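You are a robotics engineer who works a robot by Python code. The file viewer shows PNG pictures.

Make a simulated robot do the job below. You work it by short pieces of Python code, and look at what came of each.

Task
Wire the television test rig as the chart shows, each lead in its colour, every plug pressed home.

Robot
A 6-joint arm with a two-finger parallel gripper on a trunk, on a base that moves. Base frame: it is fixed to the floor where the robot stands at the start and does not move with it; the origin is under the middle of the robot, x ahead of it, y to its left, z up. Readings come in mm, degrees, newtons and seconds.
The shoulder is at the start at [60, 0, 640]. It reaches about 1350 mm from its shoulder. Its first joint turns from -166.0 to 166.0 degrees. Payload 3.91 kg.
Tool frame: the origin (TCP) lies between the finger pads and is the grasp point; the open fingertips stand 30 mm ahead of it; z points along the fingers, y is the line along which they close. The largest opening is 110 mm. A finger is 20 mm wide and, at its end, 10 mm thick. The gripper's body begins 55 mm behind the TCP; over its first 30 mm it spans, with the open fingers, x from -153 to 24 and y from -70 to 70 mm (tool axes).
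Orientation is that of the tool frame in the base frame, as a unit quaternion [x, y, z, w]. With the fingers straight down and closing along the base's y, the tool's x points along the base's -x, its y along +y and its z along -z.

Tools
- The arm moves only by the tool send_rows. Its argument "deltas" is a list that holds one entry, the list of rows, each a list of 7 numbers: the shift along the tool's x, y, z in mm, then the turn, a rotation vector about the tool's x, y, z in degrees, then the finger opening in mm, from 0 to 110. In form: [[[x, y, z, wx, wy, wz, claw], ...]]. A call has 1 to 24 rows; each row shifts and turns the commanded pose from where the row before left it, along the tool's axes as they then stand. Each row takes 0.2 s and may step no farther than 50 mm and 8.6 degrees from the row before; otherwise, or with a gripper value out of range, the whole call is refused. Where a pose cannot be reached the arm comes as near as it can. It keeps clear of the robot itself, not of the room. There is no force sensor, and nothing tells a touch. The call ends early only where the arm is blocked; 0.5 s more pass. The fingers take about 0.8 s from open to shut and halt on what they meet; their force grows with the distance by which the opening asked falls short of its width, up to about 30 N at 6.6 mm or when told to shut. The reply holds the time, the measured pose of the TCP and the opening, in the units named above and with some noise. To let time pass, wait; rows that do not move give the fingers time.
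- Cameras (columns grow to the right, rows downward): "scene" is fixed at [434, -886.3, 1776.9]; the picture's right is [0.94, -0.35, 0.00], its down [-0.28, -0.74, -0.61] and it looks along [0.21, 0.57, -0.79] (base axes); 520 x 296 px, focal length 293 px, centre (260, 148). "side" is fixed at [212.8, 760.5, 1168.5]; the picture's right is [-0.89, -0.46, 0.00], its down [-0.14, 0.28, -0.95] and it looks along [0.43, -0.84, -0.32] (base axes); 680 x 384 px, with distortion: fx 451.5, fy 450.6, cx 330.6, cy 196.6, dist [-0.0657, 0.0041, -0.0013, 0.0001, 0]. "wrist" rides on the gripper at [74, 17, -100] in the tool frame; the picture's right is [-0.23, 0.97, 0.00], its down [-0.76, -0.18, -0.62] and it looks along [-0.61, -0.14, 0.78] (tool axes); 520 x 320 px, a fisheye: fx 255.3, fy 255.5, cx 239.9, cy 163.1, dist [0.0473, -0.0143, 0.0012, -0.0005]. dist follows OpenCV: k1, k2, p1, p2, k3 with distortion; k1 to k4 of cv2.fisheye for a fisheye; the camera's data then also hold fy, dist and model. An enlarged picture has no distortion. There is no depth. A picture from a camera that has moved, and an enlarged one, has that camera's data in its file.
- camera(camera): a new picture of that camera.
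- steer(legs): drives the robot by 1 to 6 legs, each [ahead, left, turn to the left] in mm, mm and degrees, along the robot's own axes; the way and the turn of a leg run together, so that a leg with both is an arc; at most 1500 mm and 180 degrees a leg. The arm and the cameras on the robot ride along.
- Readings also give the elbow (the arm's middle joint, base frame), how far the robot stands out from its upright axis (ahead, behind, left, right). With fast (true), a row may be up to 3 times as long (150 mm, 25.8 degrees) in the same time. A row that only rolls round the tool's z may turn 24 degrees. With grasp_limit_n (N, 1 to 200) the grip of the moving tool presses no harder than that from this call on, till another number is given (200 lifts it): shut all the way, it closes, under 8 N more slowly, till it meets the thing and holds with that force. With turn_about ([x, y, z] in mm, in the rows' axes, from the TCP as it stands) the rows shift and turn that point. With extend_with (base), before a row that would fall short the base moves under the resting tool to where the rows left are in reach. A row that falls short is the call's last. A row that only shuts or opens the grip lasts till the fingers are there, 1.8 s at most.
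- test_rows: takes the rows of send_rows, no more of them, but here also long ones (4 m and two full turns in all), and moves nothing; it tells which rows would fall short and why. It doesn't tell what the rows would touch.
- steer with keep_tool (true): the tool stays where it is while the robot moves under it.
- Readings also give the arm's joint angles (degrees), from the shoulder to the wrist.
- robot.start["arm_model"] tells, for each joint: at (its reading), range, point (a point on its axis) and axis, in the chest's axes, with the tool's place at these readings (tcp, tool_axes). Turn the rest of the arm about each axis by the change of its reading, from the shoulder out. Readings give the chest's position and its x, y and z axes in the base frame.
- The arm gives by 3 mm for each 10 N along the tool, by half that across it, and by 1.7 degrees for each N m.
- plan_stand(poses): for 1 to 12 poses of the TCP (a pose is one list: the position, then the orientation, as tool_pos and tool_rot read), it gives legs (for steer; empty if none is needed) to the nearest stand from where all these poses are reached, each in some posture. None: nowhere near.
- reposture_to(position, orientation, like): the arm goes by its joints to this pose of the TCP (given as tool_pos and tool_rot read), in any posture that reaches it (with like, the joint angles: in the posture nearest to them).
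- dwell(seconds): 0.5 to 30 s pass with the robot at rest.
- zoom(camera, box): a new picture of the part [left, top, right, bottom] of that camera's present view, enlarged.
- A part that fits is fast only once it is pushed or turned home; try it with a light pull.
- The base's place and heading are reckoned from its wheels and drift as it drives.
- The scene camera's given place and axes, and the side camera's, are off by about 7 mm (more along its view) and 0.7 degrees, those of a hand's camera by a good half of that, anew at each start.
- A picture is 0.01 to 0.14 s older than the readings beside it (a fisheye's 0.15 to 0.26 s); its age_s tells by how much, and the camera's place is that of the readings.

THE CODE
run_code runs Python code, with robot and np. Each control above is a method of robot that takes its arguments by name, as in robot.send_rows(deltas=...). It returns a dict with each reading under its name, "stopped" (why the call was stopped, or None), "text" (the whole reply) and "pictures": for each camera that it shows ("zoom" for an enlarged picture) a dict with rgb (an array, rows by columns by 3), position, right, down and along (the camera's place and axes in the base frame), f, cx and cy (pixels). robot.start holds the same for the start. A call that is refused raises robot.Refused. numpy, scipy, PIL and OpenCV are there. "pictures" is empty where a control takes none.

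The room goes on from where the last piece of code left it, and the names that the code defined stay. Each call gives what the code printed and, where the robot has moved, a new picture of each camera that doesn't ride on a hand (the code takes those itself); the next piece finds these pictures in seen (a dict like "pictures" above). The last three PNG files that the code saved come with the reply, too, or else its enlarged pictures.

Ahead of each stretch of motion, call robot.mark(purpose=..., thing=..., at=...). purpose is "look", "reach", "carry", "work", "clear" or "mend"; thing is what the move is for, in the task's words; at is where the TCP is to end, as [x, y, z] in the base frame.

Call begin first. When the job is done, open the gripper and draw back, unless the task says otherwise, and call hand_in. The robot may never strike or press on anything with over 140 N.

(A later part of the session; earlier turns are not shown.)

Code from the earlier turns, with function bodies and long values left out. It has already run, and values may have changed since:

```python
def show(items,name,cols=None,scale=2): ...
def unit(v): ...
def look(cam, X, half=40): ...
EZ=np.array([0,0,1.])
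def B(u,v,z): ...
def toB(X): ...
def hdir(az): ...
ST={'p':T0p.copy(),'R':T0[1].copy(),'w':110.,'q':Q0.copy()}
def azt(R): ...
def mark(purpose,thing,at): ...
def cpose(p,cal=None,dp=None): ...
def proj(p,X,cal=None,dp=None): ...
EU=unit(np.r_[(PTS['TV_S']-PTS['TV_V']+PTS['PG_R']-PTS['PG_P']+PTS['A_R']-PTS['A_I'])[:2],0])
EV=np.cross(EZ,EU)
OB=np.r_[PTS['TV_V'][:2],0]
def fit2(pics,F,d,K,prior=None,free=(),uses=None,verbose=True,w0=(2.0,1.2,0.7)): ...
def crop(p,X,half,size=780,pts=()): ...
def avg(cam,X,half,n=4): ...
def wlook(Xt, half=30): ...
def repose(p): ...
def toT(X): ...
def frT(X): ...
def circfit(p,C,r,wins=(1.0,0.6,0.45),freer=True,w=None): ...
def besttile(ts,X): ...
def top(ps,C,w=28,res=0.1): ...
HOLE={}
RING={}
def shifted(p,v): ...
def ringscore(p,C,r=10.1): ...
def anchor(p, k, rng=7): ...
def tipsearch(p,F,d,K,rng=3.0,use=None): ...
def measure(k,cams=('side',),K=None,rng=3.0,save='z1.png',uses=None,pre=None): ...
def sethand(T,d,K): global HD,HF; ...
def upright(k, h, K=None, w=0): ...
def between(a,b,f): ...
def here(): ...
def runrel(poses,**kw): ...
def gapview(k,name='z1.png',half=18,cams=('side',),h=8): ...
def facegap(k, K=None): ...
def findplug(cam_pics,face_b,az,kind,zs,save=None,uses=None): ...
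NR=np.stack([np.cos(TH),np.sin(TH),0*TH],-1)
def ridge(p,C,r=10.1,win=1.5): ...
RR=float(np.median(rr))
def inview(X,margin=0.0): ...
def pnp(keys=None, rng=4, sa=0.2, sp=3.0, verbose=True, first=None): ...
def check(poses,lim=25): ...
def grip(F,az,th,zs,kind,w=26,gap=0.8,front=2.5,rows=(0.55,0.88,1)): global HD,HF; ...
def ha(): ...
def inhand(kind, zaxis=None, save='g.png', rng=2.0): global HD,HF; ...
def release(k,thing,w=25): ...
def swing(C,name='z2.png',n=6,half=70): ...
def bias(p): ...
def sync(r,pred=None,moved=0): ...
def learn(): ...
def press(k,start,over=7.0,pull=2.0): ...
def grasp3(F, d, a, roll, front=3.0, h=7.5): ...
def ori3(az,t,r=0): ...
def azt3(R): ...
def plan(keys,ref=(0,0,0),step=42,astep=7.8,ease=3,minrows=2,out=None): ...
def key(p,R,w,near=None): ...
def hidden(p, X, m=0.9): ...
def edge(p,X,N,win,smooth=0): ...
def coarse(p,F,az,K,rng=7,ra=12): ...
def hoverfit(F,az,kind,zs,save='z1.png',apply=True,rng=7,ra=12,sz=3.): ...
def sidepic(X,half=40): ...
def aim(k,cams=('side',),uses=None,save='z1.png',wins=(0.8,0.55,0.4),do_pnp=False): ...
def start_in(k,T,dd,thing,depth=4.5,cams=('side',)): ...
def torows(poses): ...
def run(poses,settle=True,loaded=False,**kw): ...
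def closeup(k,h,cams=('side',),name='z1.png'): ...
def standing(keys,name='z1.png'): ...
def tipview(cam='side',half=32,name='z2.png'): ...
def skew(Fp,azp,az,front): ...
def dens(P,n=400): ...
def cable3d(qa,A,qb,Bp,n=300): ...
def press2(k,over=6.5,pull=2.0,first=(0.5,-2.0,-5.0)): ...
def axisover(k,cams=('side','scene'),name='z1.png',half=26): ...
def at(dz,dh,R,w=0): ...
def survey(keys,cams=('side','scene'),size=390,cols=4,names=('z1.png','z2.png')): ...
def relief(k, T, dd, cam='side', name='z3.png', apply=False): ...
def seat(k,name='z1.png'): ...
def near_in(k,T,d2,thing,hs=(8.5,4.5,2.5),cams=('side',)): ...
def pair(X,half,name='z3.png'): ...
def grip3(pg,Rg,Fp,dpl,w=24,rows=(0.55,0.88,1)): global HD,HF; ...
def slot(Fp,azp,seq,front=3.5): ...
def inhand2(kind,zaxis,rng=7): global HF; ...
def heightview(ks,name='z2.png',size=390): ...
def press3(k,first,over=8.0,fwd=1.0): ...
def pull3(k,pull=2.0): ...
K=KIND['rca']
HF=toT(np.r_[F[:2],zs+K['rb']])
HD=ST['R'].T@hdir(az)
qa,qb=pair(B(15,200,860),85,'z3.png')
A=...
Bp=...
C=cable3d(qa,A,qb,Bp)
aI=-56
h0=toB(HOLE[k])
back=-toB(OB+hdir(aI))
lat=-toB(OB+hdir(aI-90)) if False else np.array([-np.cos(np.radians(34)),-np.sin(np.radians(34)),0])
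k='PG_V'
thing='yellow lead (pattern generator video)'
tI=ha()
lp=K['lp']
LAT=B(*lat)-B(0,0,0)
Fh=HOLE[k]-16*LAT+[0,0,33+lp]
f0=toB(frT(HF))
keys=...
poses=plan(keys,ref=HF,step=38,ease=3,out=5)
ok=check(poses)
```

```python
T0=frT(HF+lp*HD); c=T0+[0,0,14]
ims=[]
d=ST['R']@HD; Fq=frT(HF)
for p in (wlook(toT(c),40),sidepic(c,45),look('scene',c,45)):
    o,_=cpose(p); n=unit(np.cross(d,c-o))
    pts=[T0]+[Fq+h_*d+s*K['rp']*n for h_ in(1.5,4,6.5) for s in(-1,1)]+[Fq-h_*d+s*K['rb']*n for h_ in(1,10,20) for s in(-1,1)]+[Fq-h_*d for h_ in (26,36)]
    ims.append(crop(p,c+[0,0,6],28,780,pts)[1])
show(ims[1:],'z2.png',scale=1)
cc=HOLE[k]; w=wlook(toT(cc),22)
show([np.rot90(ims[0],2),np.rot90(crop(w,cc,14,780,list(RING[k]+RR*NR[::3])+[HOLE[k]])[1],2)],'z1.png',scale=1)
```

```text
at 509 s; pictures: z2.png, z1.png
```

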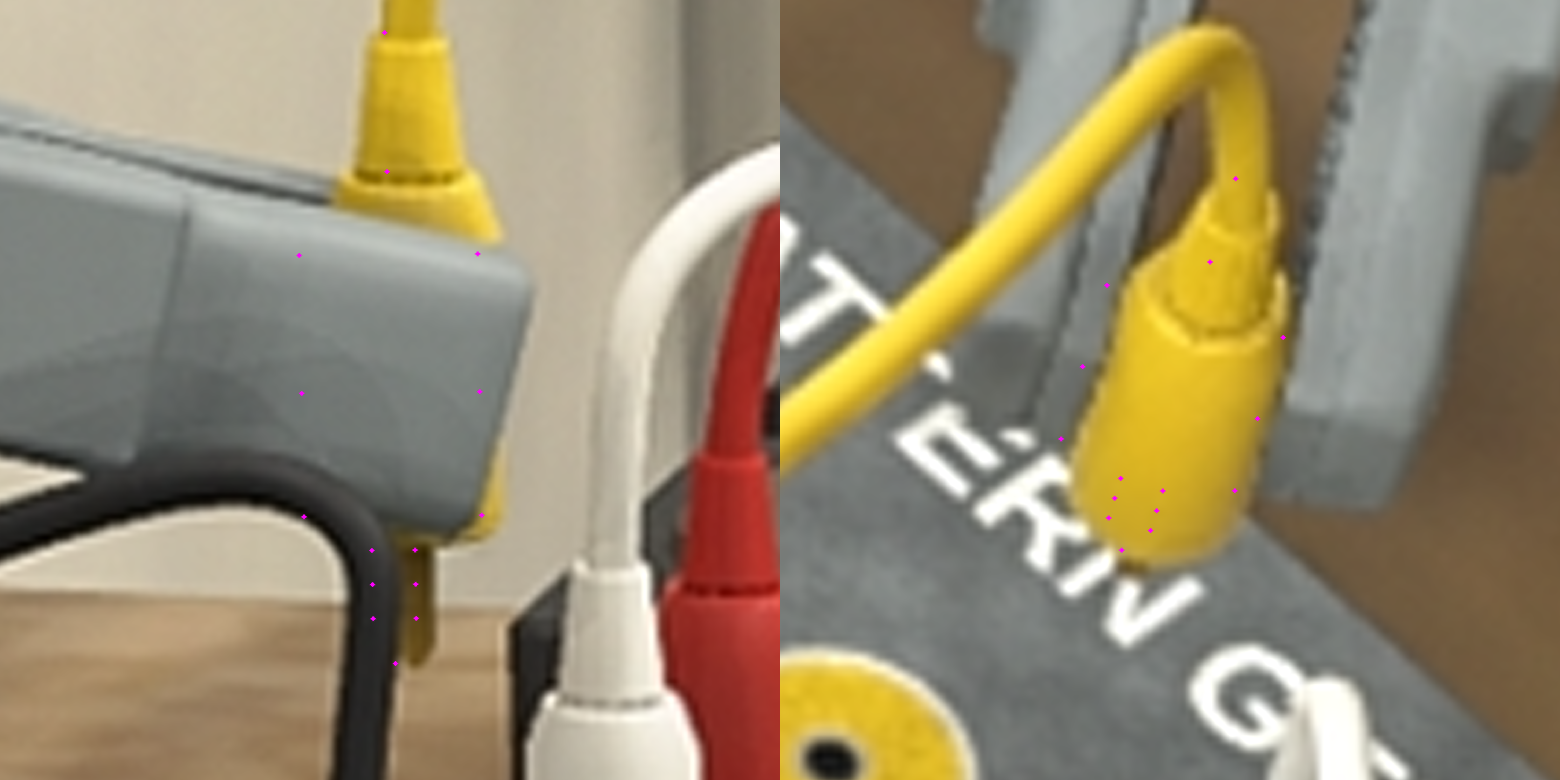

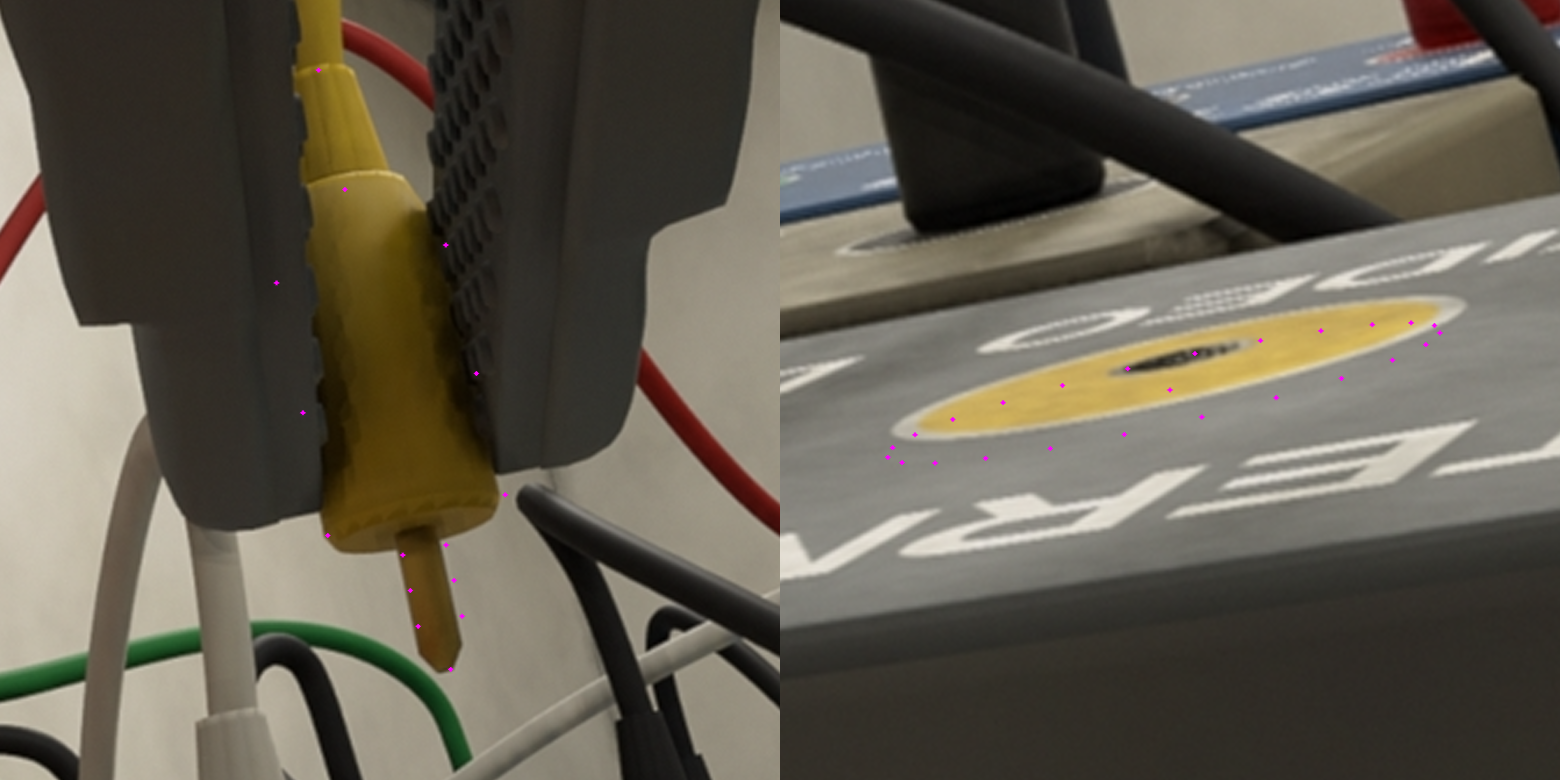

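```python
c=T0+[0,0,14]; rowsA=[];bb=[]
for p,val,cc in ((sidepic(c,45),1.5,c),(look('scene',c,45),1.3,c)):
    o,_=cpose(p); n=unit(np.cross(EZ,cc-o)); q,im=crop(p,c,28,780); a,b=proj(q,np.array([cc,cc+n]))[0]; 
    if b[0]<a[0]: n=-n
    rowsA.append(toB(OB+n)[:2]); bb.append(val); print(toB(OB+n),b-a)
rowsA.append(lat[:2]); bb.append(-0.95)
A_=np.array(rowsA); e,res,_,_=np.linalg.lstsq(A_,np.array(bb),rcond=None); print(e,A_@e-bb)
T,dd=aim(k,cams=('side','scene'),wins=(2.2,1.2,0.6,0.4),save='z2.png')
print(toB(T)-toB(T0))
```

```text
[ 0.24 -0.97  0.  ] [-13.96   0.17]
[0.86 0.52 0.  ] [-13.72  -4.02]
[ 2.01 -1.05] [ 0.01 -0.12 -0.13]
fit: n 115 median 0.9 sd [0.06 0.06 0.04 0.32 0.43] {}
  predicted tip-hole [12.69  9.54 33.51] | fitted [12.36 10.89 33.31] tilt [-0.43  1.05]
[-0.33  1.34 -0.2 ]
at 509 s; pictures: z2.png
```

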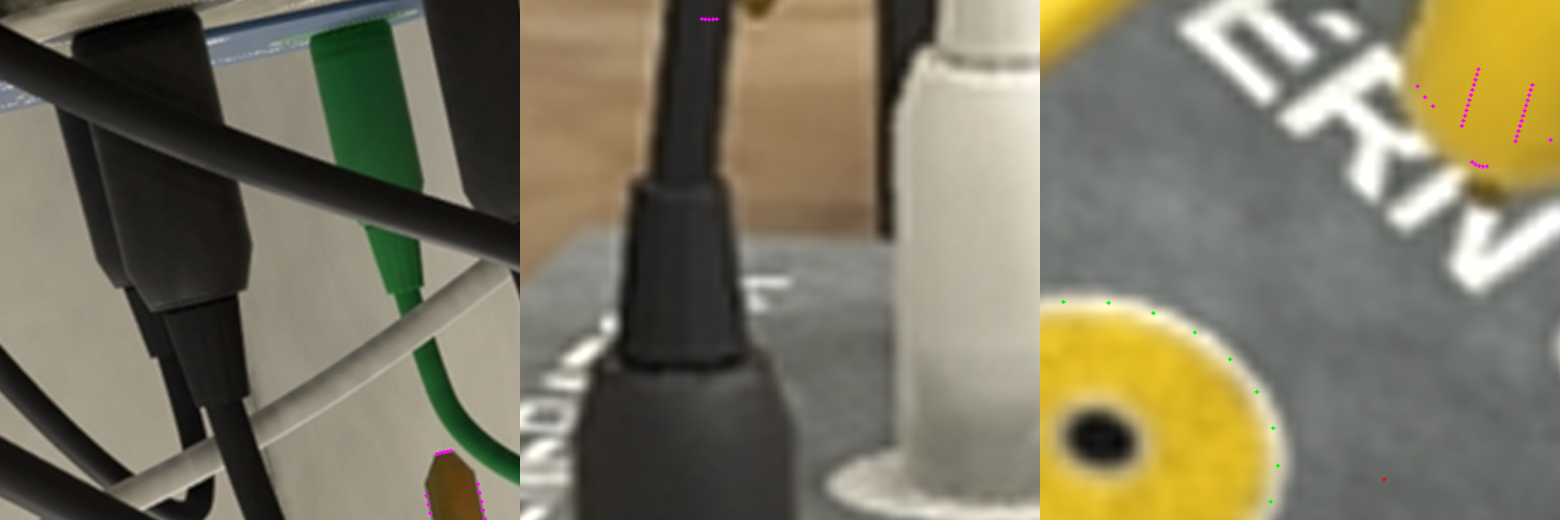

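```python
ST['p']=ST['p']+e[0]*EU+e[1]*EV+np.array([0,0,-0.4])
poses=[]
for l_,h in ((-17,25),(-14,16),(-6.5,9.5),(-1,5),(0,2.3)):
    p,R,w=upright(k,h); poses.append((p+l_*LAT,R,w))
if check(poses,8):
    mark('work',thing,upright(k,-lp)[0]); r=runrel(poses)
    T0=frT(HF+lp*HD); c=HOLE[k]+[0,0,4]; d=ST['R']@HD; Fq=frT(HF); ims=[]
    for i,p in enumerate((wlook(toT(c),30),sidepic(c),look('scene',c,40))):
        o,_=cpose(p); n=unit(np.cross(d,c-o))
        pts=[T0,HOLE[k]+[0,0,0.25]]+[Fq+h_*d+s*K['rp']*n for h_ in(1.5,4,6.5) for s in(-1,1)]+[Fq-h_*d+s*K['rb']*n for h_ in(1,10,20) for s in(-1,1)]+list(RING[k]+RR*NR[::9])
        im=crop(p,c+[0,0,3],14.5,780,pts)[1]; ims.append(np.rot90(im,2) if i==0 else im)
    show(ims[1:],'z1.png',scale=1); show(ims[:1],'z2.png',scale=1)
    qa,qb=pair(B(15,200,860),70,'z3.png')
```

```text
rows 5 max step 9.9 0.3 | q min [ 11.  43.  58. -67. 110. 111.] max [ 12.  45.  63. -66. 111. 115.] end [ 11.  43.  63. -66. 110. 115.] dq [0. 1. 2. 1. 0. 1.] 
near: {('fing', 'plug PG_P'): (4.8, 4)}
t 510.6 read-plan [-1.87  1.59  0.65] [0.02 0.15 0.17] width 10.8 q [ 11.5  43.4  63.  -65.8 110.5 114.8]
at 511 s; pictures: scene, side, z1.png, z2.png, z3.png
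```

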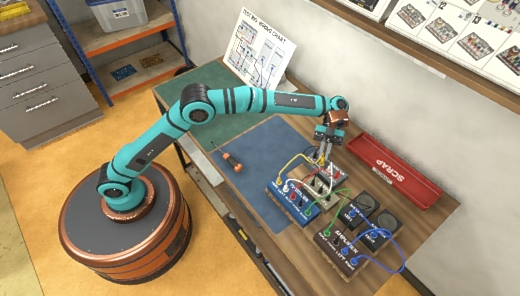

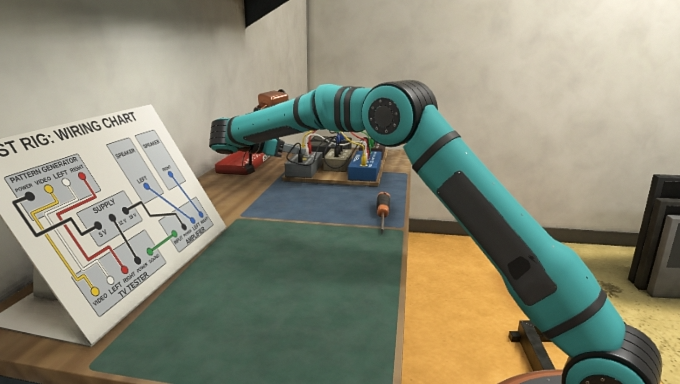

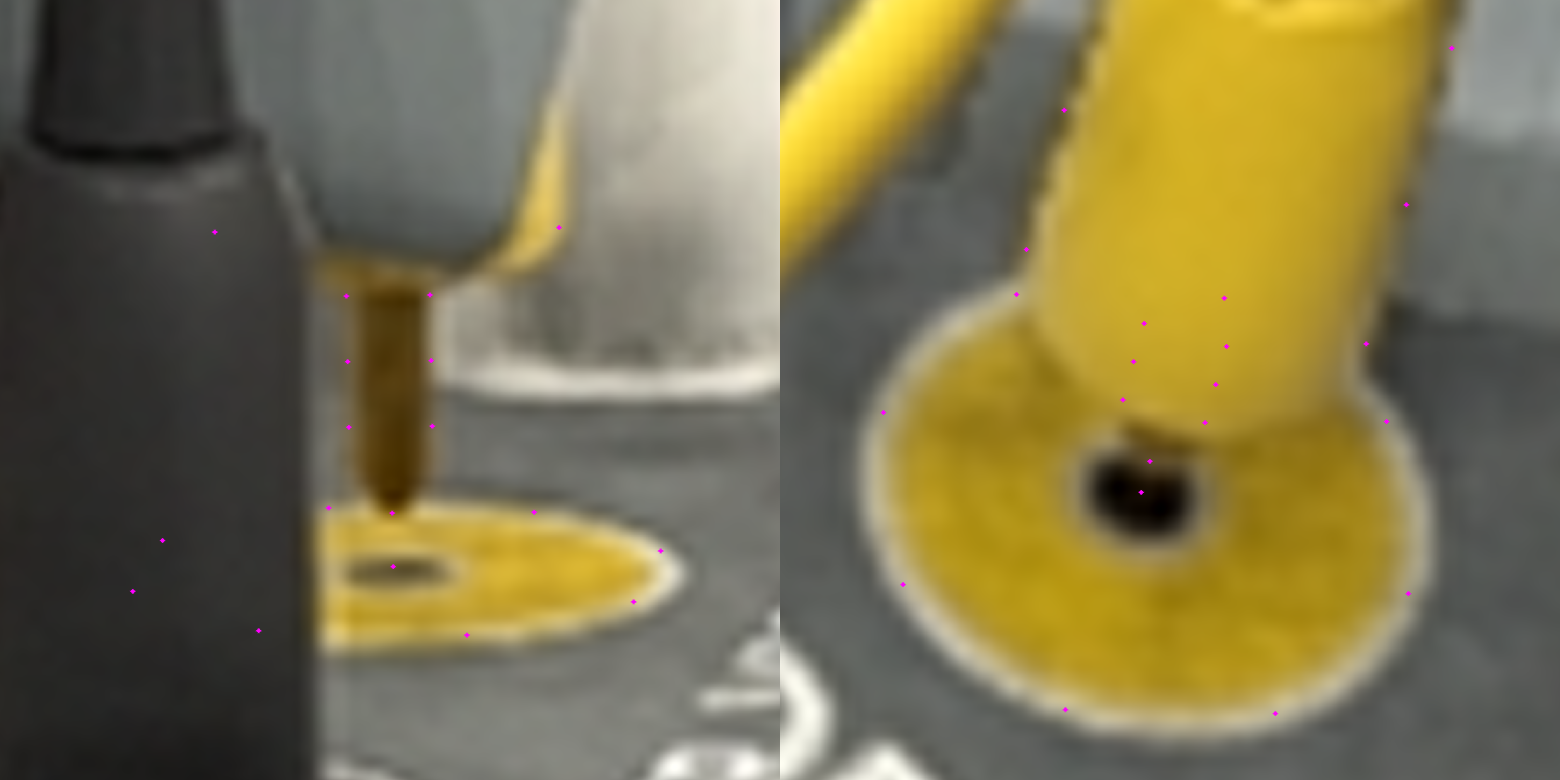

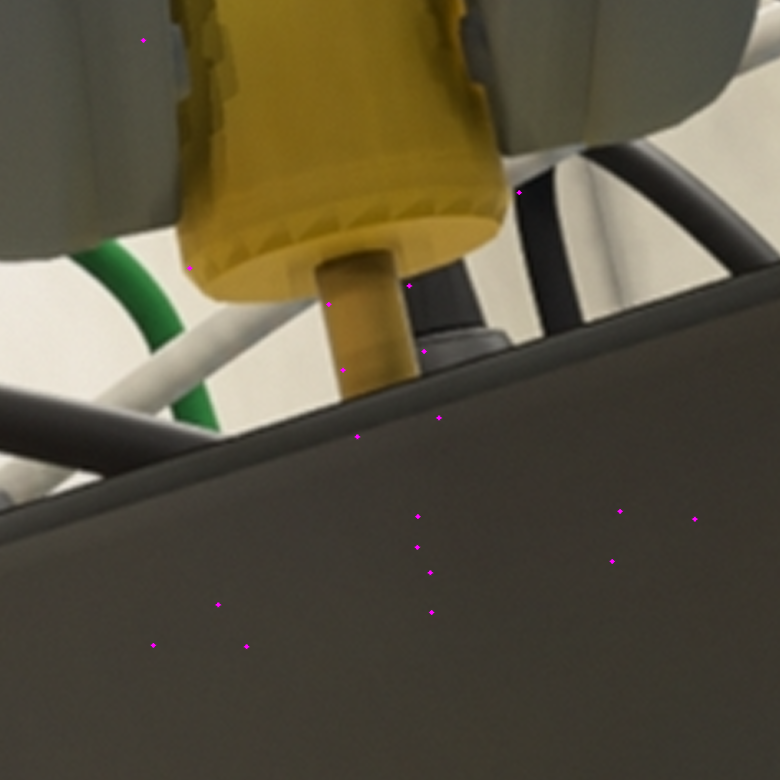

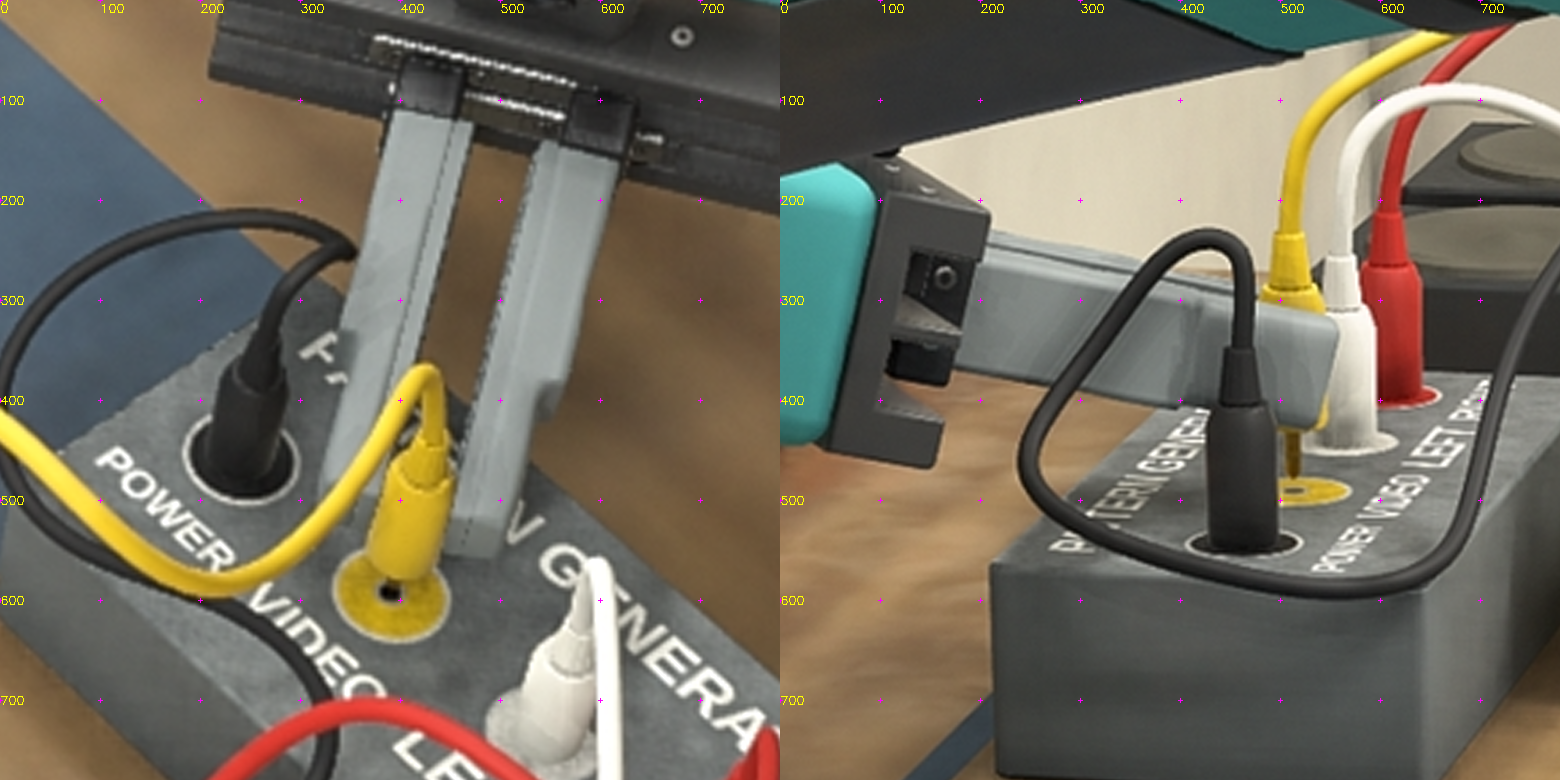

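```python
r=runrel([upright(k,h) for h in (1.2,0,-2,-4)])
def look2(name='z1.png',half=20,hc=12):
    c=HOLE[k]+[0,0,hc]; d=ST['R']@HD; Fq=frT(HF); ims=[]
    for p in (sidepic(c,40),look('scene',c,40)):
        o,_=cpose(p); n=unit(np.cross(d,c-o))
        pts=[HOLE[k]+[0,0,0.25]]+[Fq-h_*d+s*K['rb']*n for h_ in(1,10,20) for s in(-1,1)]+[Fq-h_*d for h_ in (26,36)]+list(RING[k]+RR*NR[::9])
        ims.append(crop(p,c,half,780,pts)[1])
    show(ims,name,scale=1)
look2(half=28,hc=20)
```

```text
t 512.3 read-plan [-1.43  1.78  1.44] [-0.05  0.14  0.07] width 10.8 q [ 11.5  43.5  63.3 -65.8 110.4 115.3]
at 512 s; pictures: scene, side, z1.png
```

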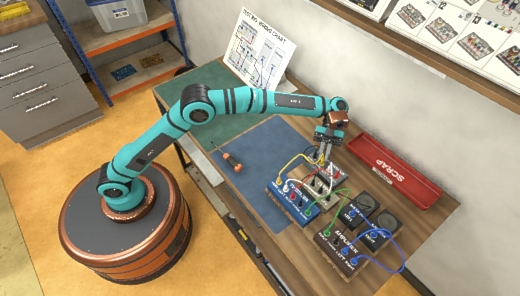

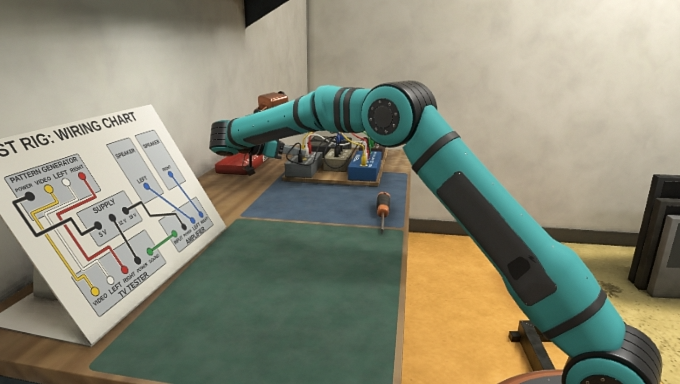

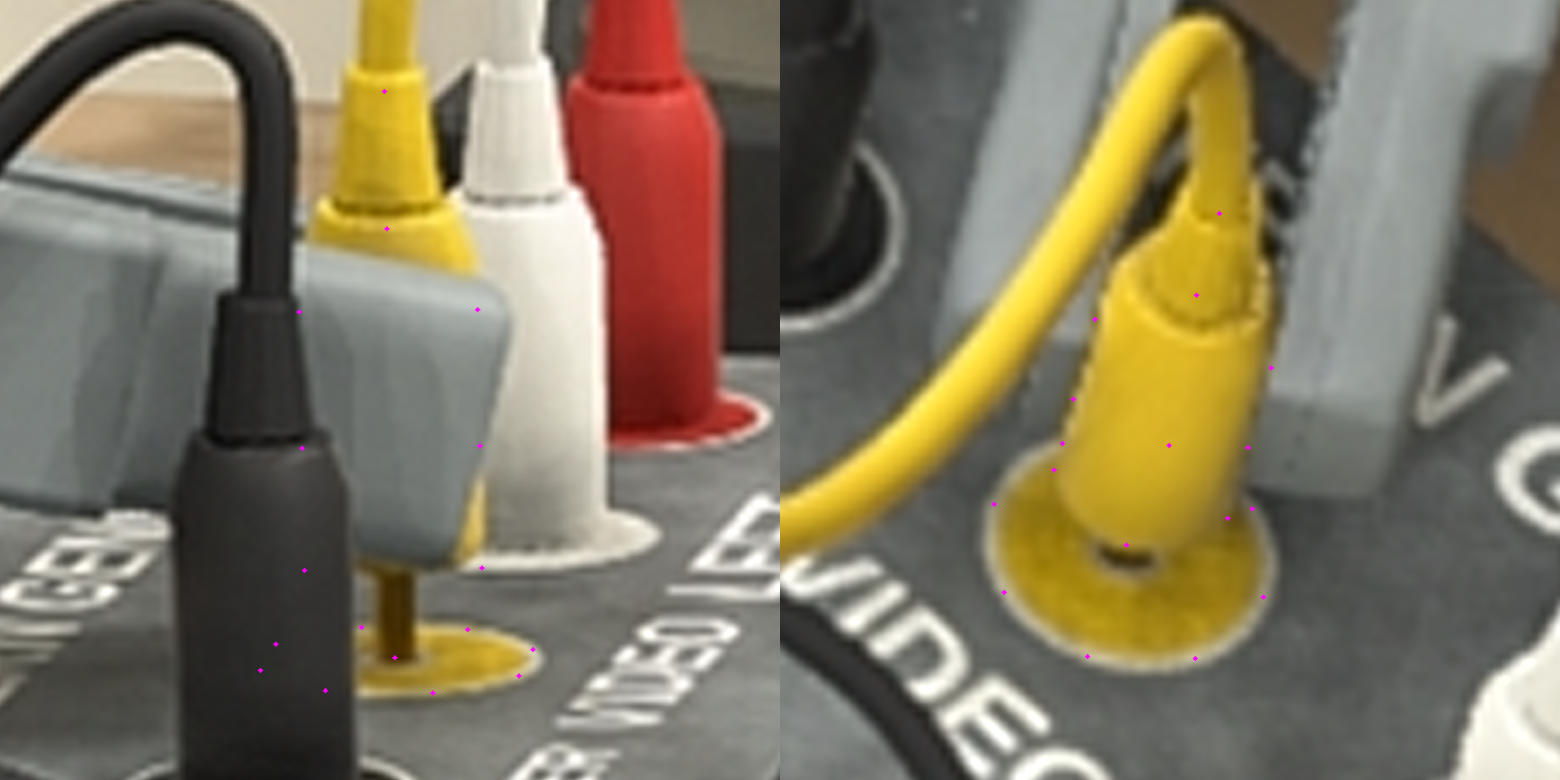

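```python
r=press3(k,[],over=7.0,fwd=0.8)
pressed=heightview([k],name=None)[0]
r=pull3(k,2.2)
ims=heightview([k,'PG_L','PG_R'],name=None)
show([pressed]+ims,'z2.png',scale=1)
look2(half=28,hc=20)
```

```text
t 513.1 read-plan [-2.38  2.64  6.57] [-0.53  0.33  0.12] width 10.8 q [ 11.5  43.9  63.9 -66.  110.1 116.1]
t 514.3 read-plan [-1.4   1.38 -2.  ] [ 0.4  -0.04 -0.  ] width 10.8 q [ 11.5  43.6  63.8 -65.1 110.  115.8]
at 514 s; pictures: scene, side, z2.png, z1.png
```

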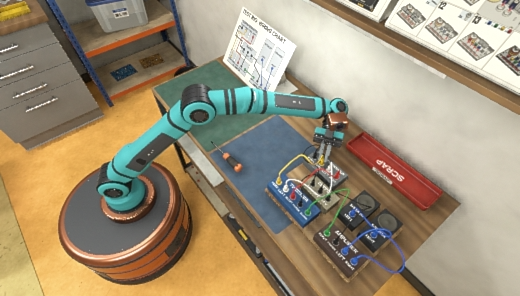

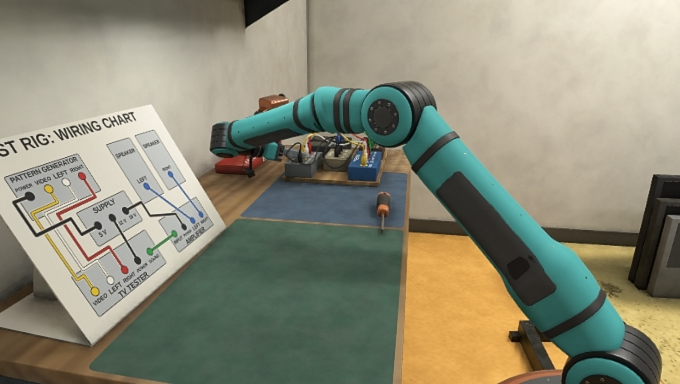

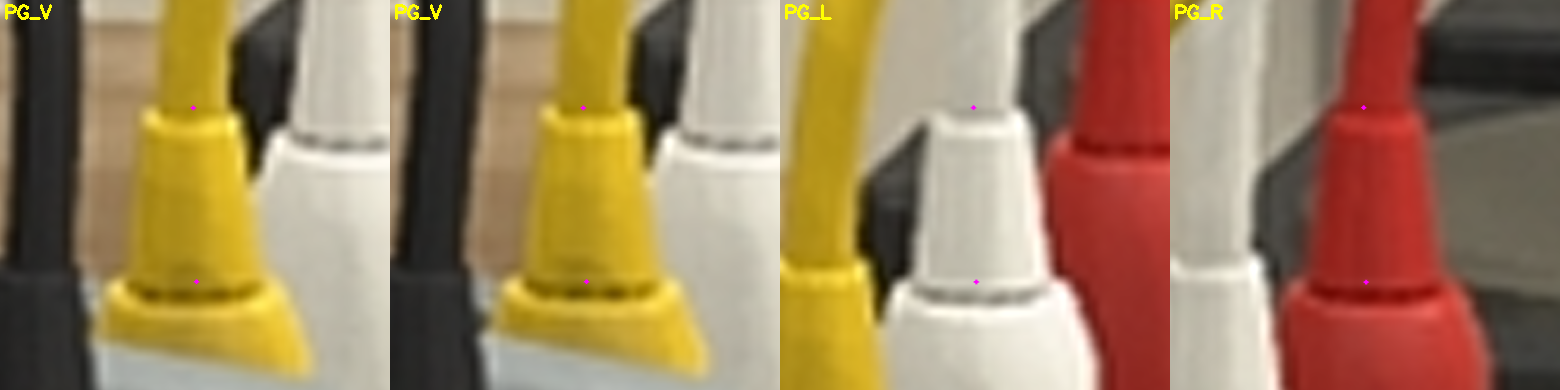

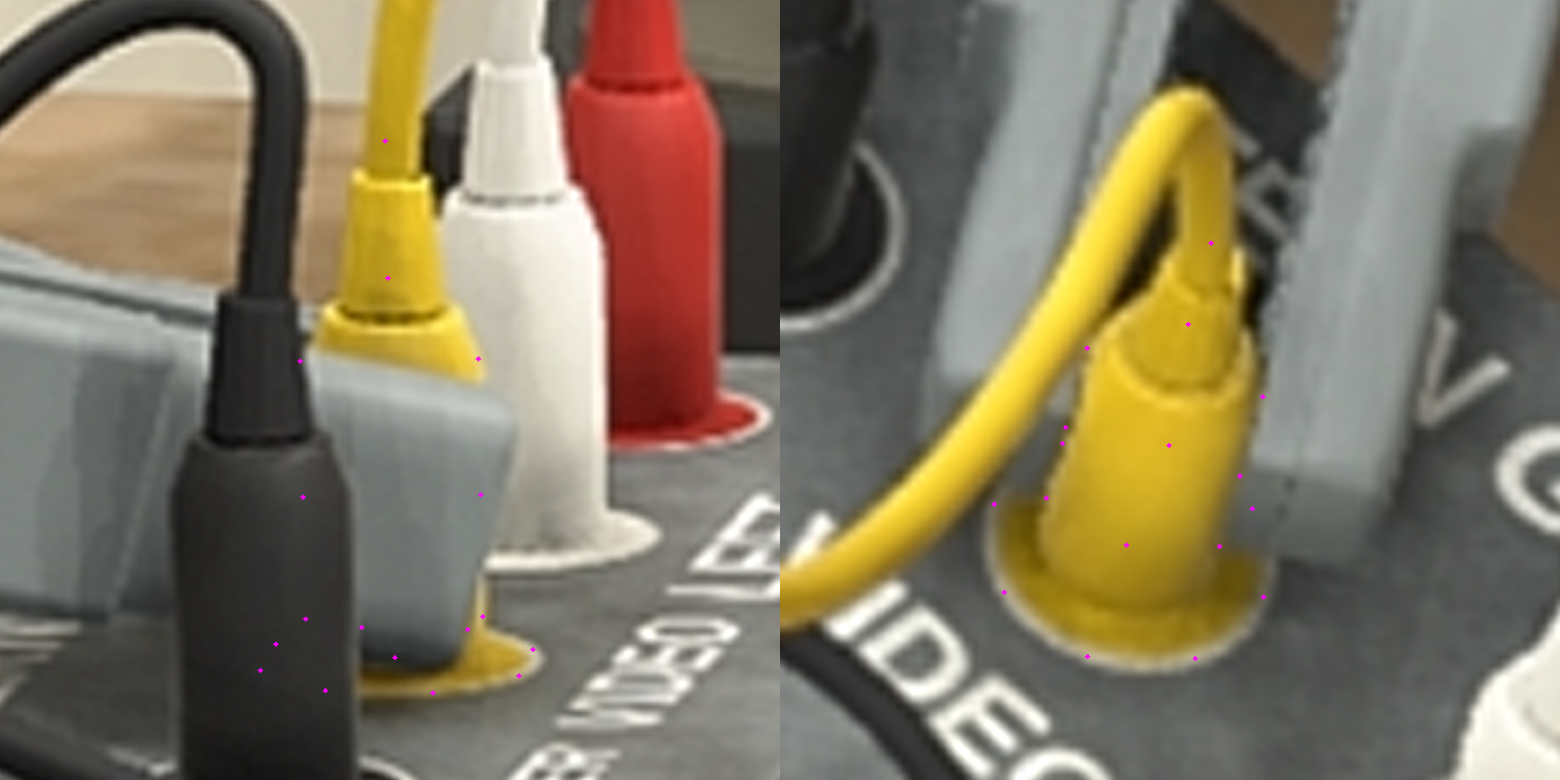

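```python
S0=dict(ST); az0,t0_=azt(ST['R']); ST['p']=ST['p']+[0,0,-2]; ST['w']=19
kk0=(ST['p']-28*hdir(az0)+[0,0,24],az0,t0_-1,20)
endk=(B(-45,255,1010),-42,58,60)
okk=check(plan([kk0,endk],ease=3,out=3)); ST.update(S0)
if okk:
    k0=release(k,thing,w=19)
    poses=plan([k0,endk],ease=3,out=3)
    if check(poses):
        mark('clear',thing,poses[-1][0]); r=run(poses)
        qa,qb=pair(B(170,90,860),270,'z3.png')
```

```text
rows 7 max step 36.2 6.3 | q min [  7.  37.  53. -65. 105. 101.] max [ 11.  45.  62. -56. 113. 115.] end [  7.  37.  53. -56. 105. 101.] dq [1. 2. 3. 3. 3. 3.] 
near: {('tips', 'PG'): (9.2, 0), ('tips', 'plug PG_P'): (2.1, 1), ('tips', 'plug PG_L'): (18.5, 0), ('fing', 'PG'): (14.5, 0), ('fing', 'plug PG_P'): (2.9, 0), ('cam', 'table'): (18.7, 0)}
t 515.5 read-plan [-1.34  2.63  2.21] [-0.19 -0.24 -0.09] width 18.7 q [ 11.5  43.6  63.6 -65.4 110.1 116.1]
rows 7 max step 36.2 6.3 | q min [  7.  37.  53. -65. 105. 101.] max [ 11.  45.  62. -56. 113. 115.] end [  7.  37.  53. -56. 105. 101.] dq [1. 2. 3. 3. 3. 3.] 
near: {('tips', 'PG'): (9.2, 0), ('tips', 'plug PG_P'): (2.1, 1), ('tips', 'plug PG_L'): (18.5, 0), ('tips', 'plug PG_V'): (2.0, 0), ('fing', 'PG'): (14.5, 0), ('fing', 'plug PG_P'): (2.9, 0), ('fing', 'plug PG_V'): (21.1, 0), ('cam', 'table'): (18.7, 0)}
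t 518.2 read-plan [-1.85  0.19  2.87] [-0.1  -0.12 -0.05] width 59.8 q [  6.7  37.1  53.4 -56.5 105.  100.9]
at 518 s; pictures: scene, side, z3.png
```

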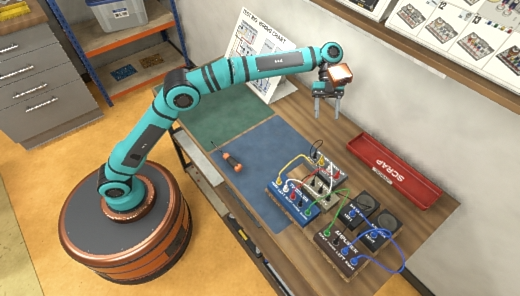

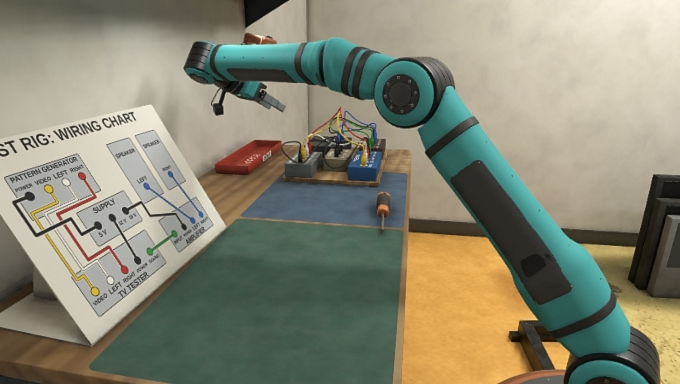

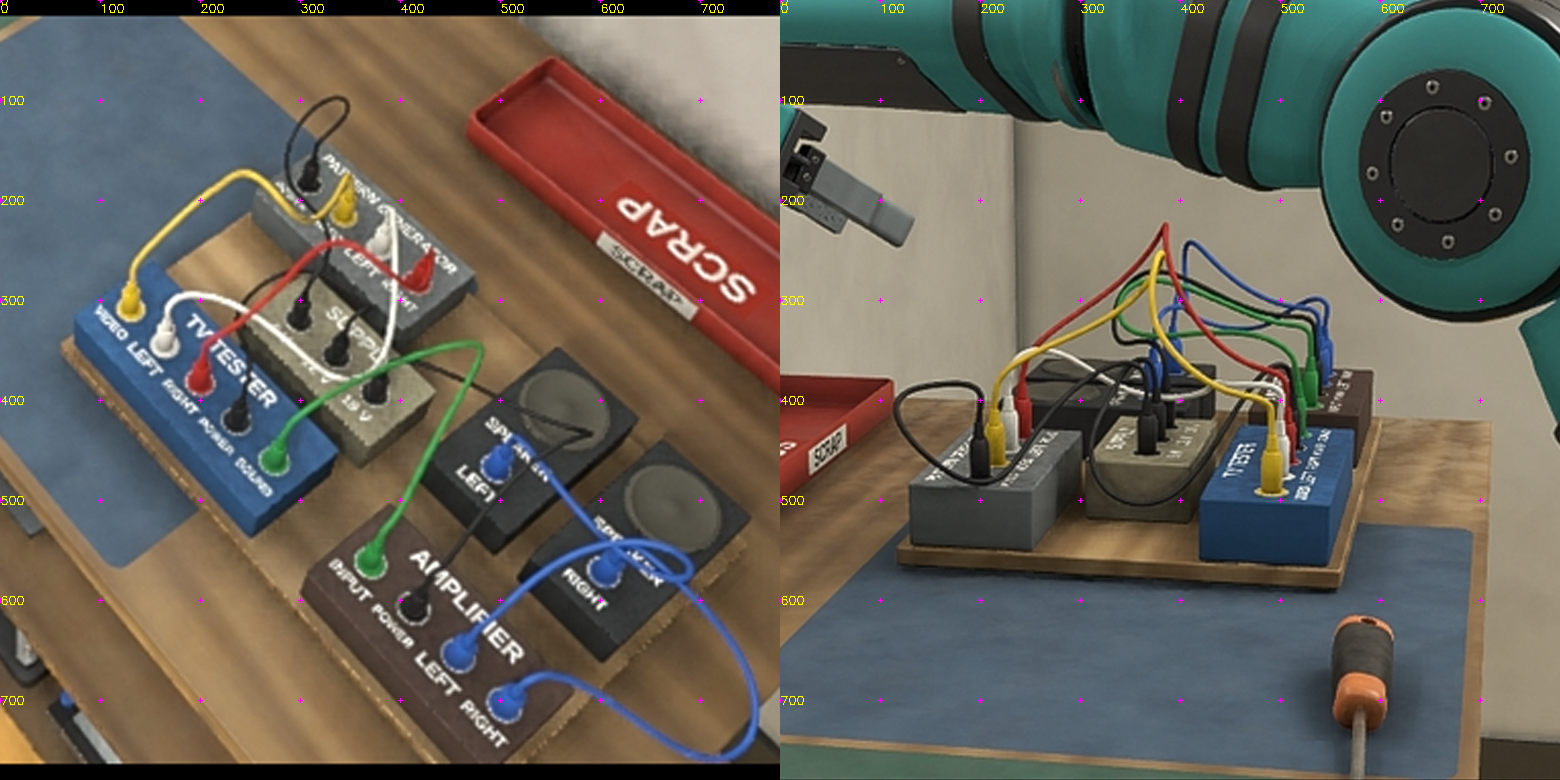

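```python
allk=['PG_P','PG_V','PG_L','PG_R','S5','S12','S19','SP_L','SP_R','TV_V','TV_L','TV_R','TV_P','TV_S','A_I','A_P','A_L','A_R']
survey(allk,size=260,cols=6)
z=robot.zoom(camera='side',box=[0,130,230,330])['pictures']['zoom']['rgb']
show([z],'z3.png',scale=2)
```

```text
at 518 s; pictures: z1.png, z2.png, z3.png
```

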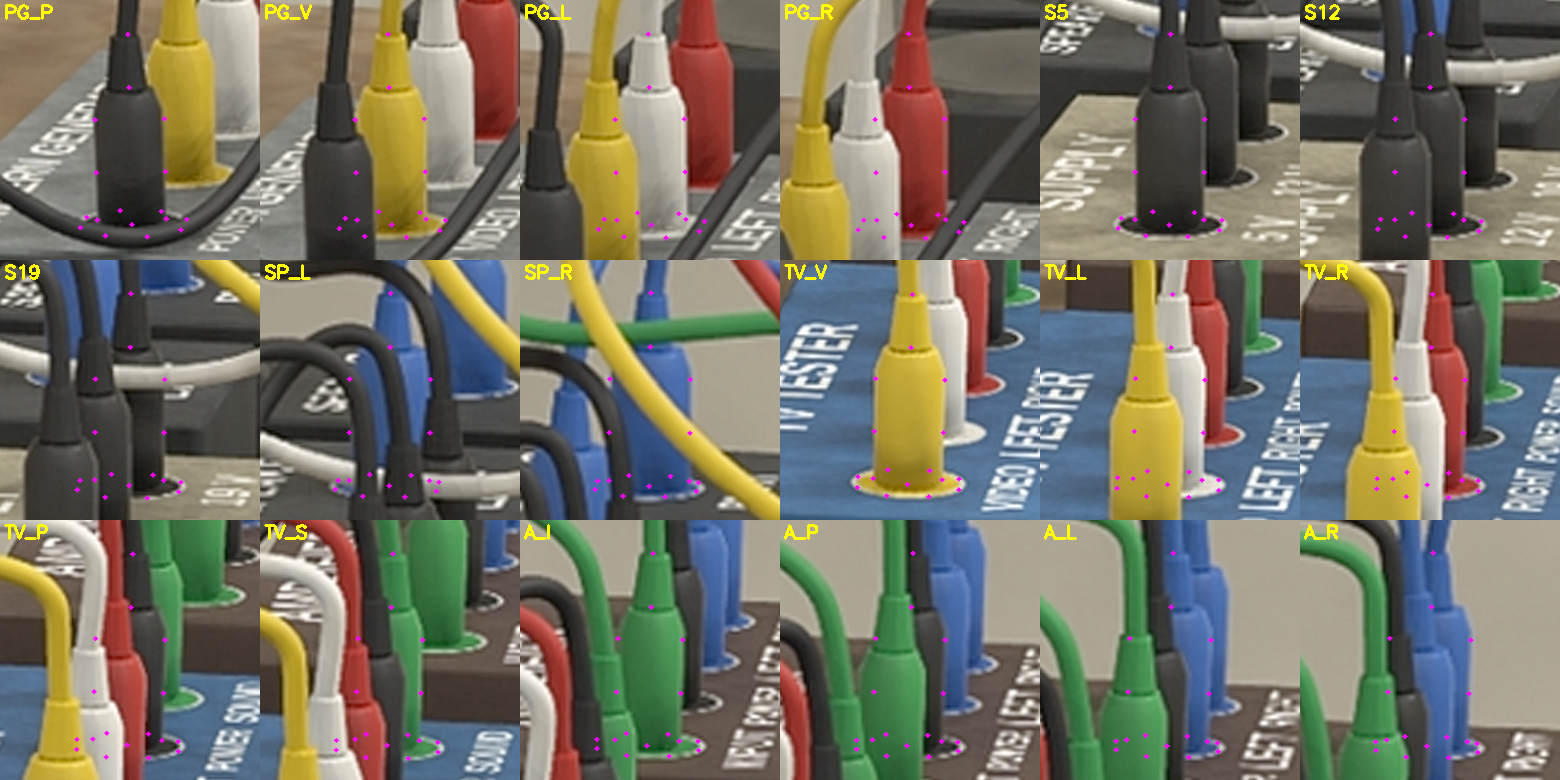

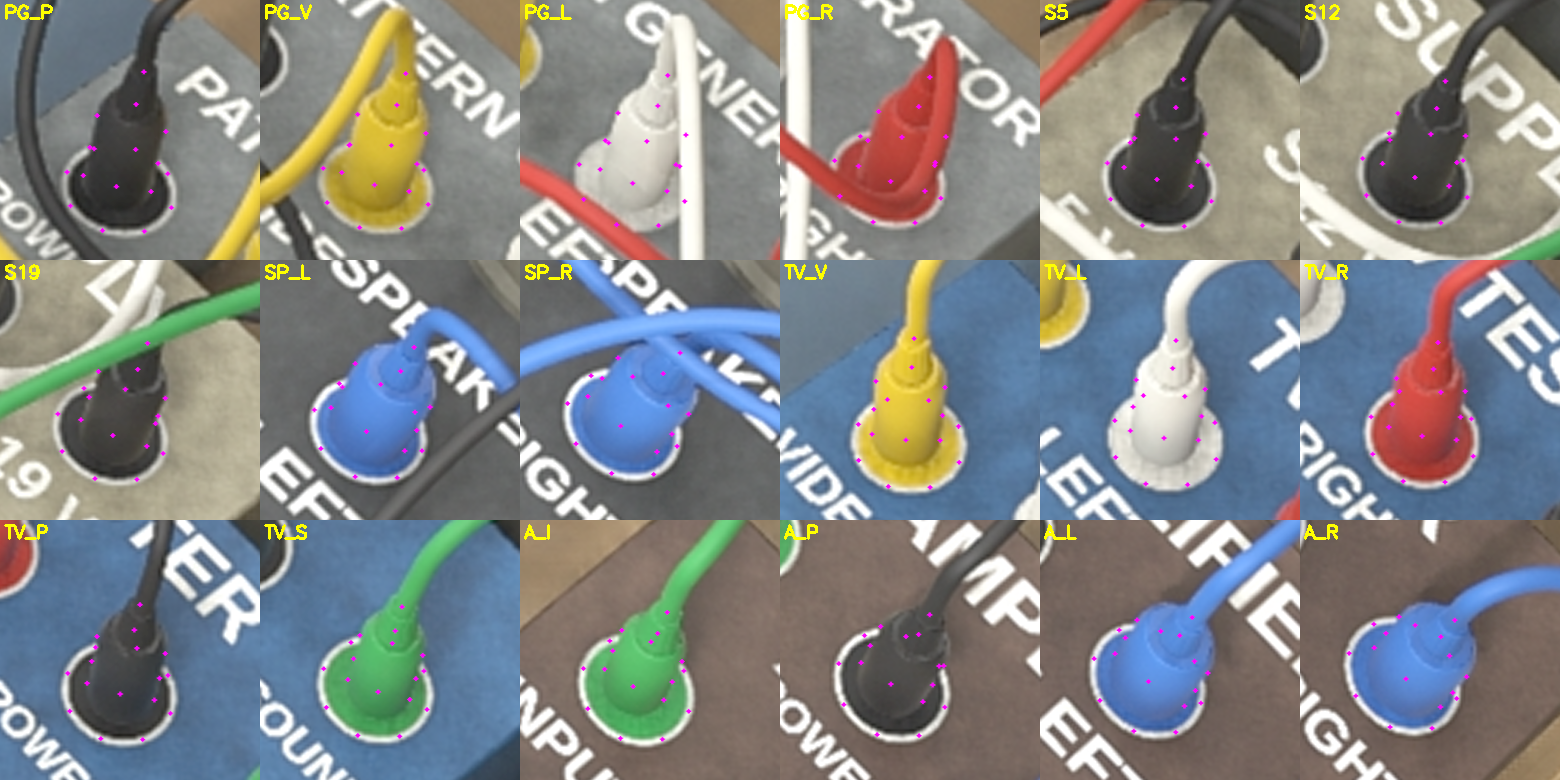

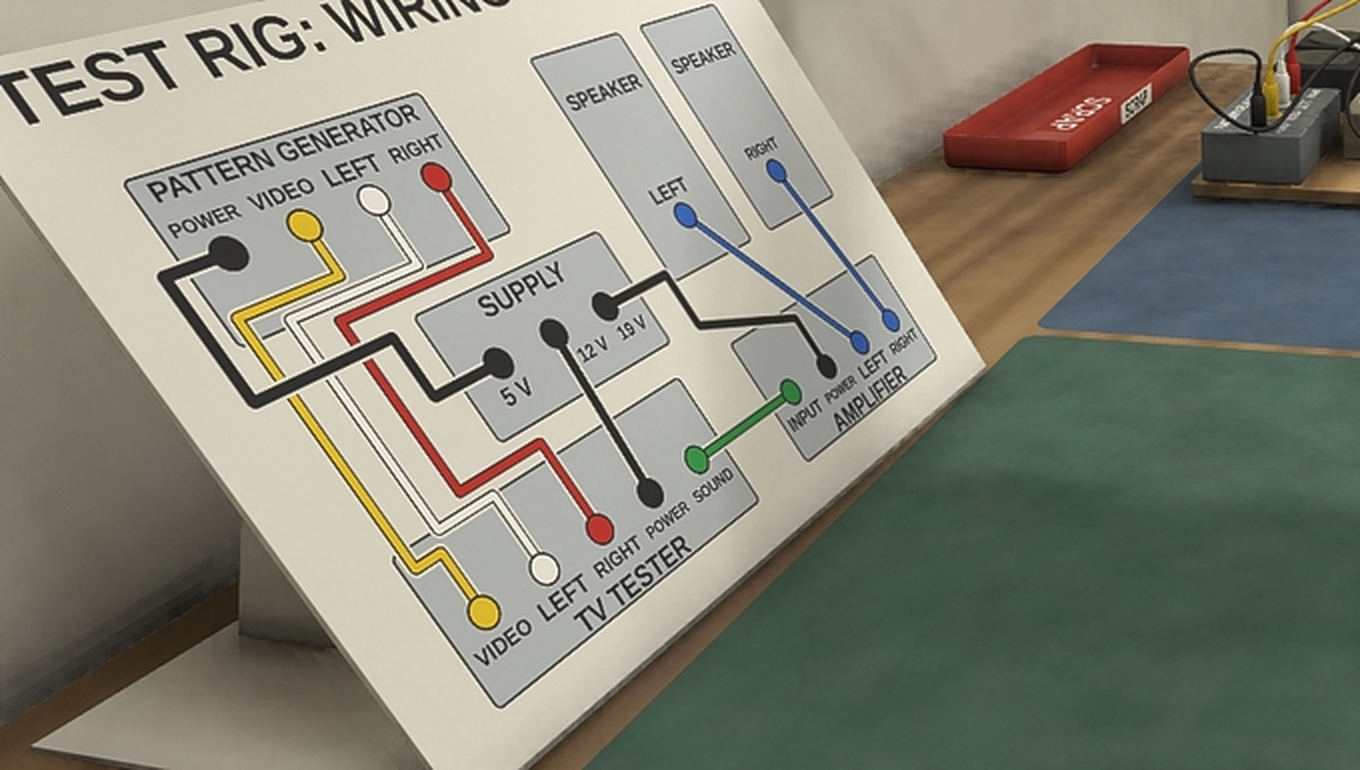

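```python
ims=heightview(allk,name=None,size=260)
show([np.clip(255*(im/255.)**0.7,0,255) for im in ims],'z1.png',cols=6,scale=1)
a=robot.start['pictures']['scene']['rgb']; b=robot.camera(camera='scene')['pictures']['scene']['rgb']
show([a[0:296,130:470],b[0:296,130:470]],'z2.png',scale=2.25)
X=B(200,70,860); p=look('scene',X,230); show([crop(p,X,215,1100)[1]],'z3.png',scale=1)
```

```text
at 518 s; pictures: z1.png, z2.png, z3.png
```

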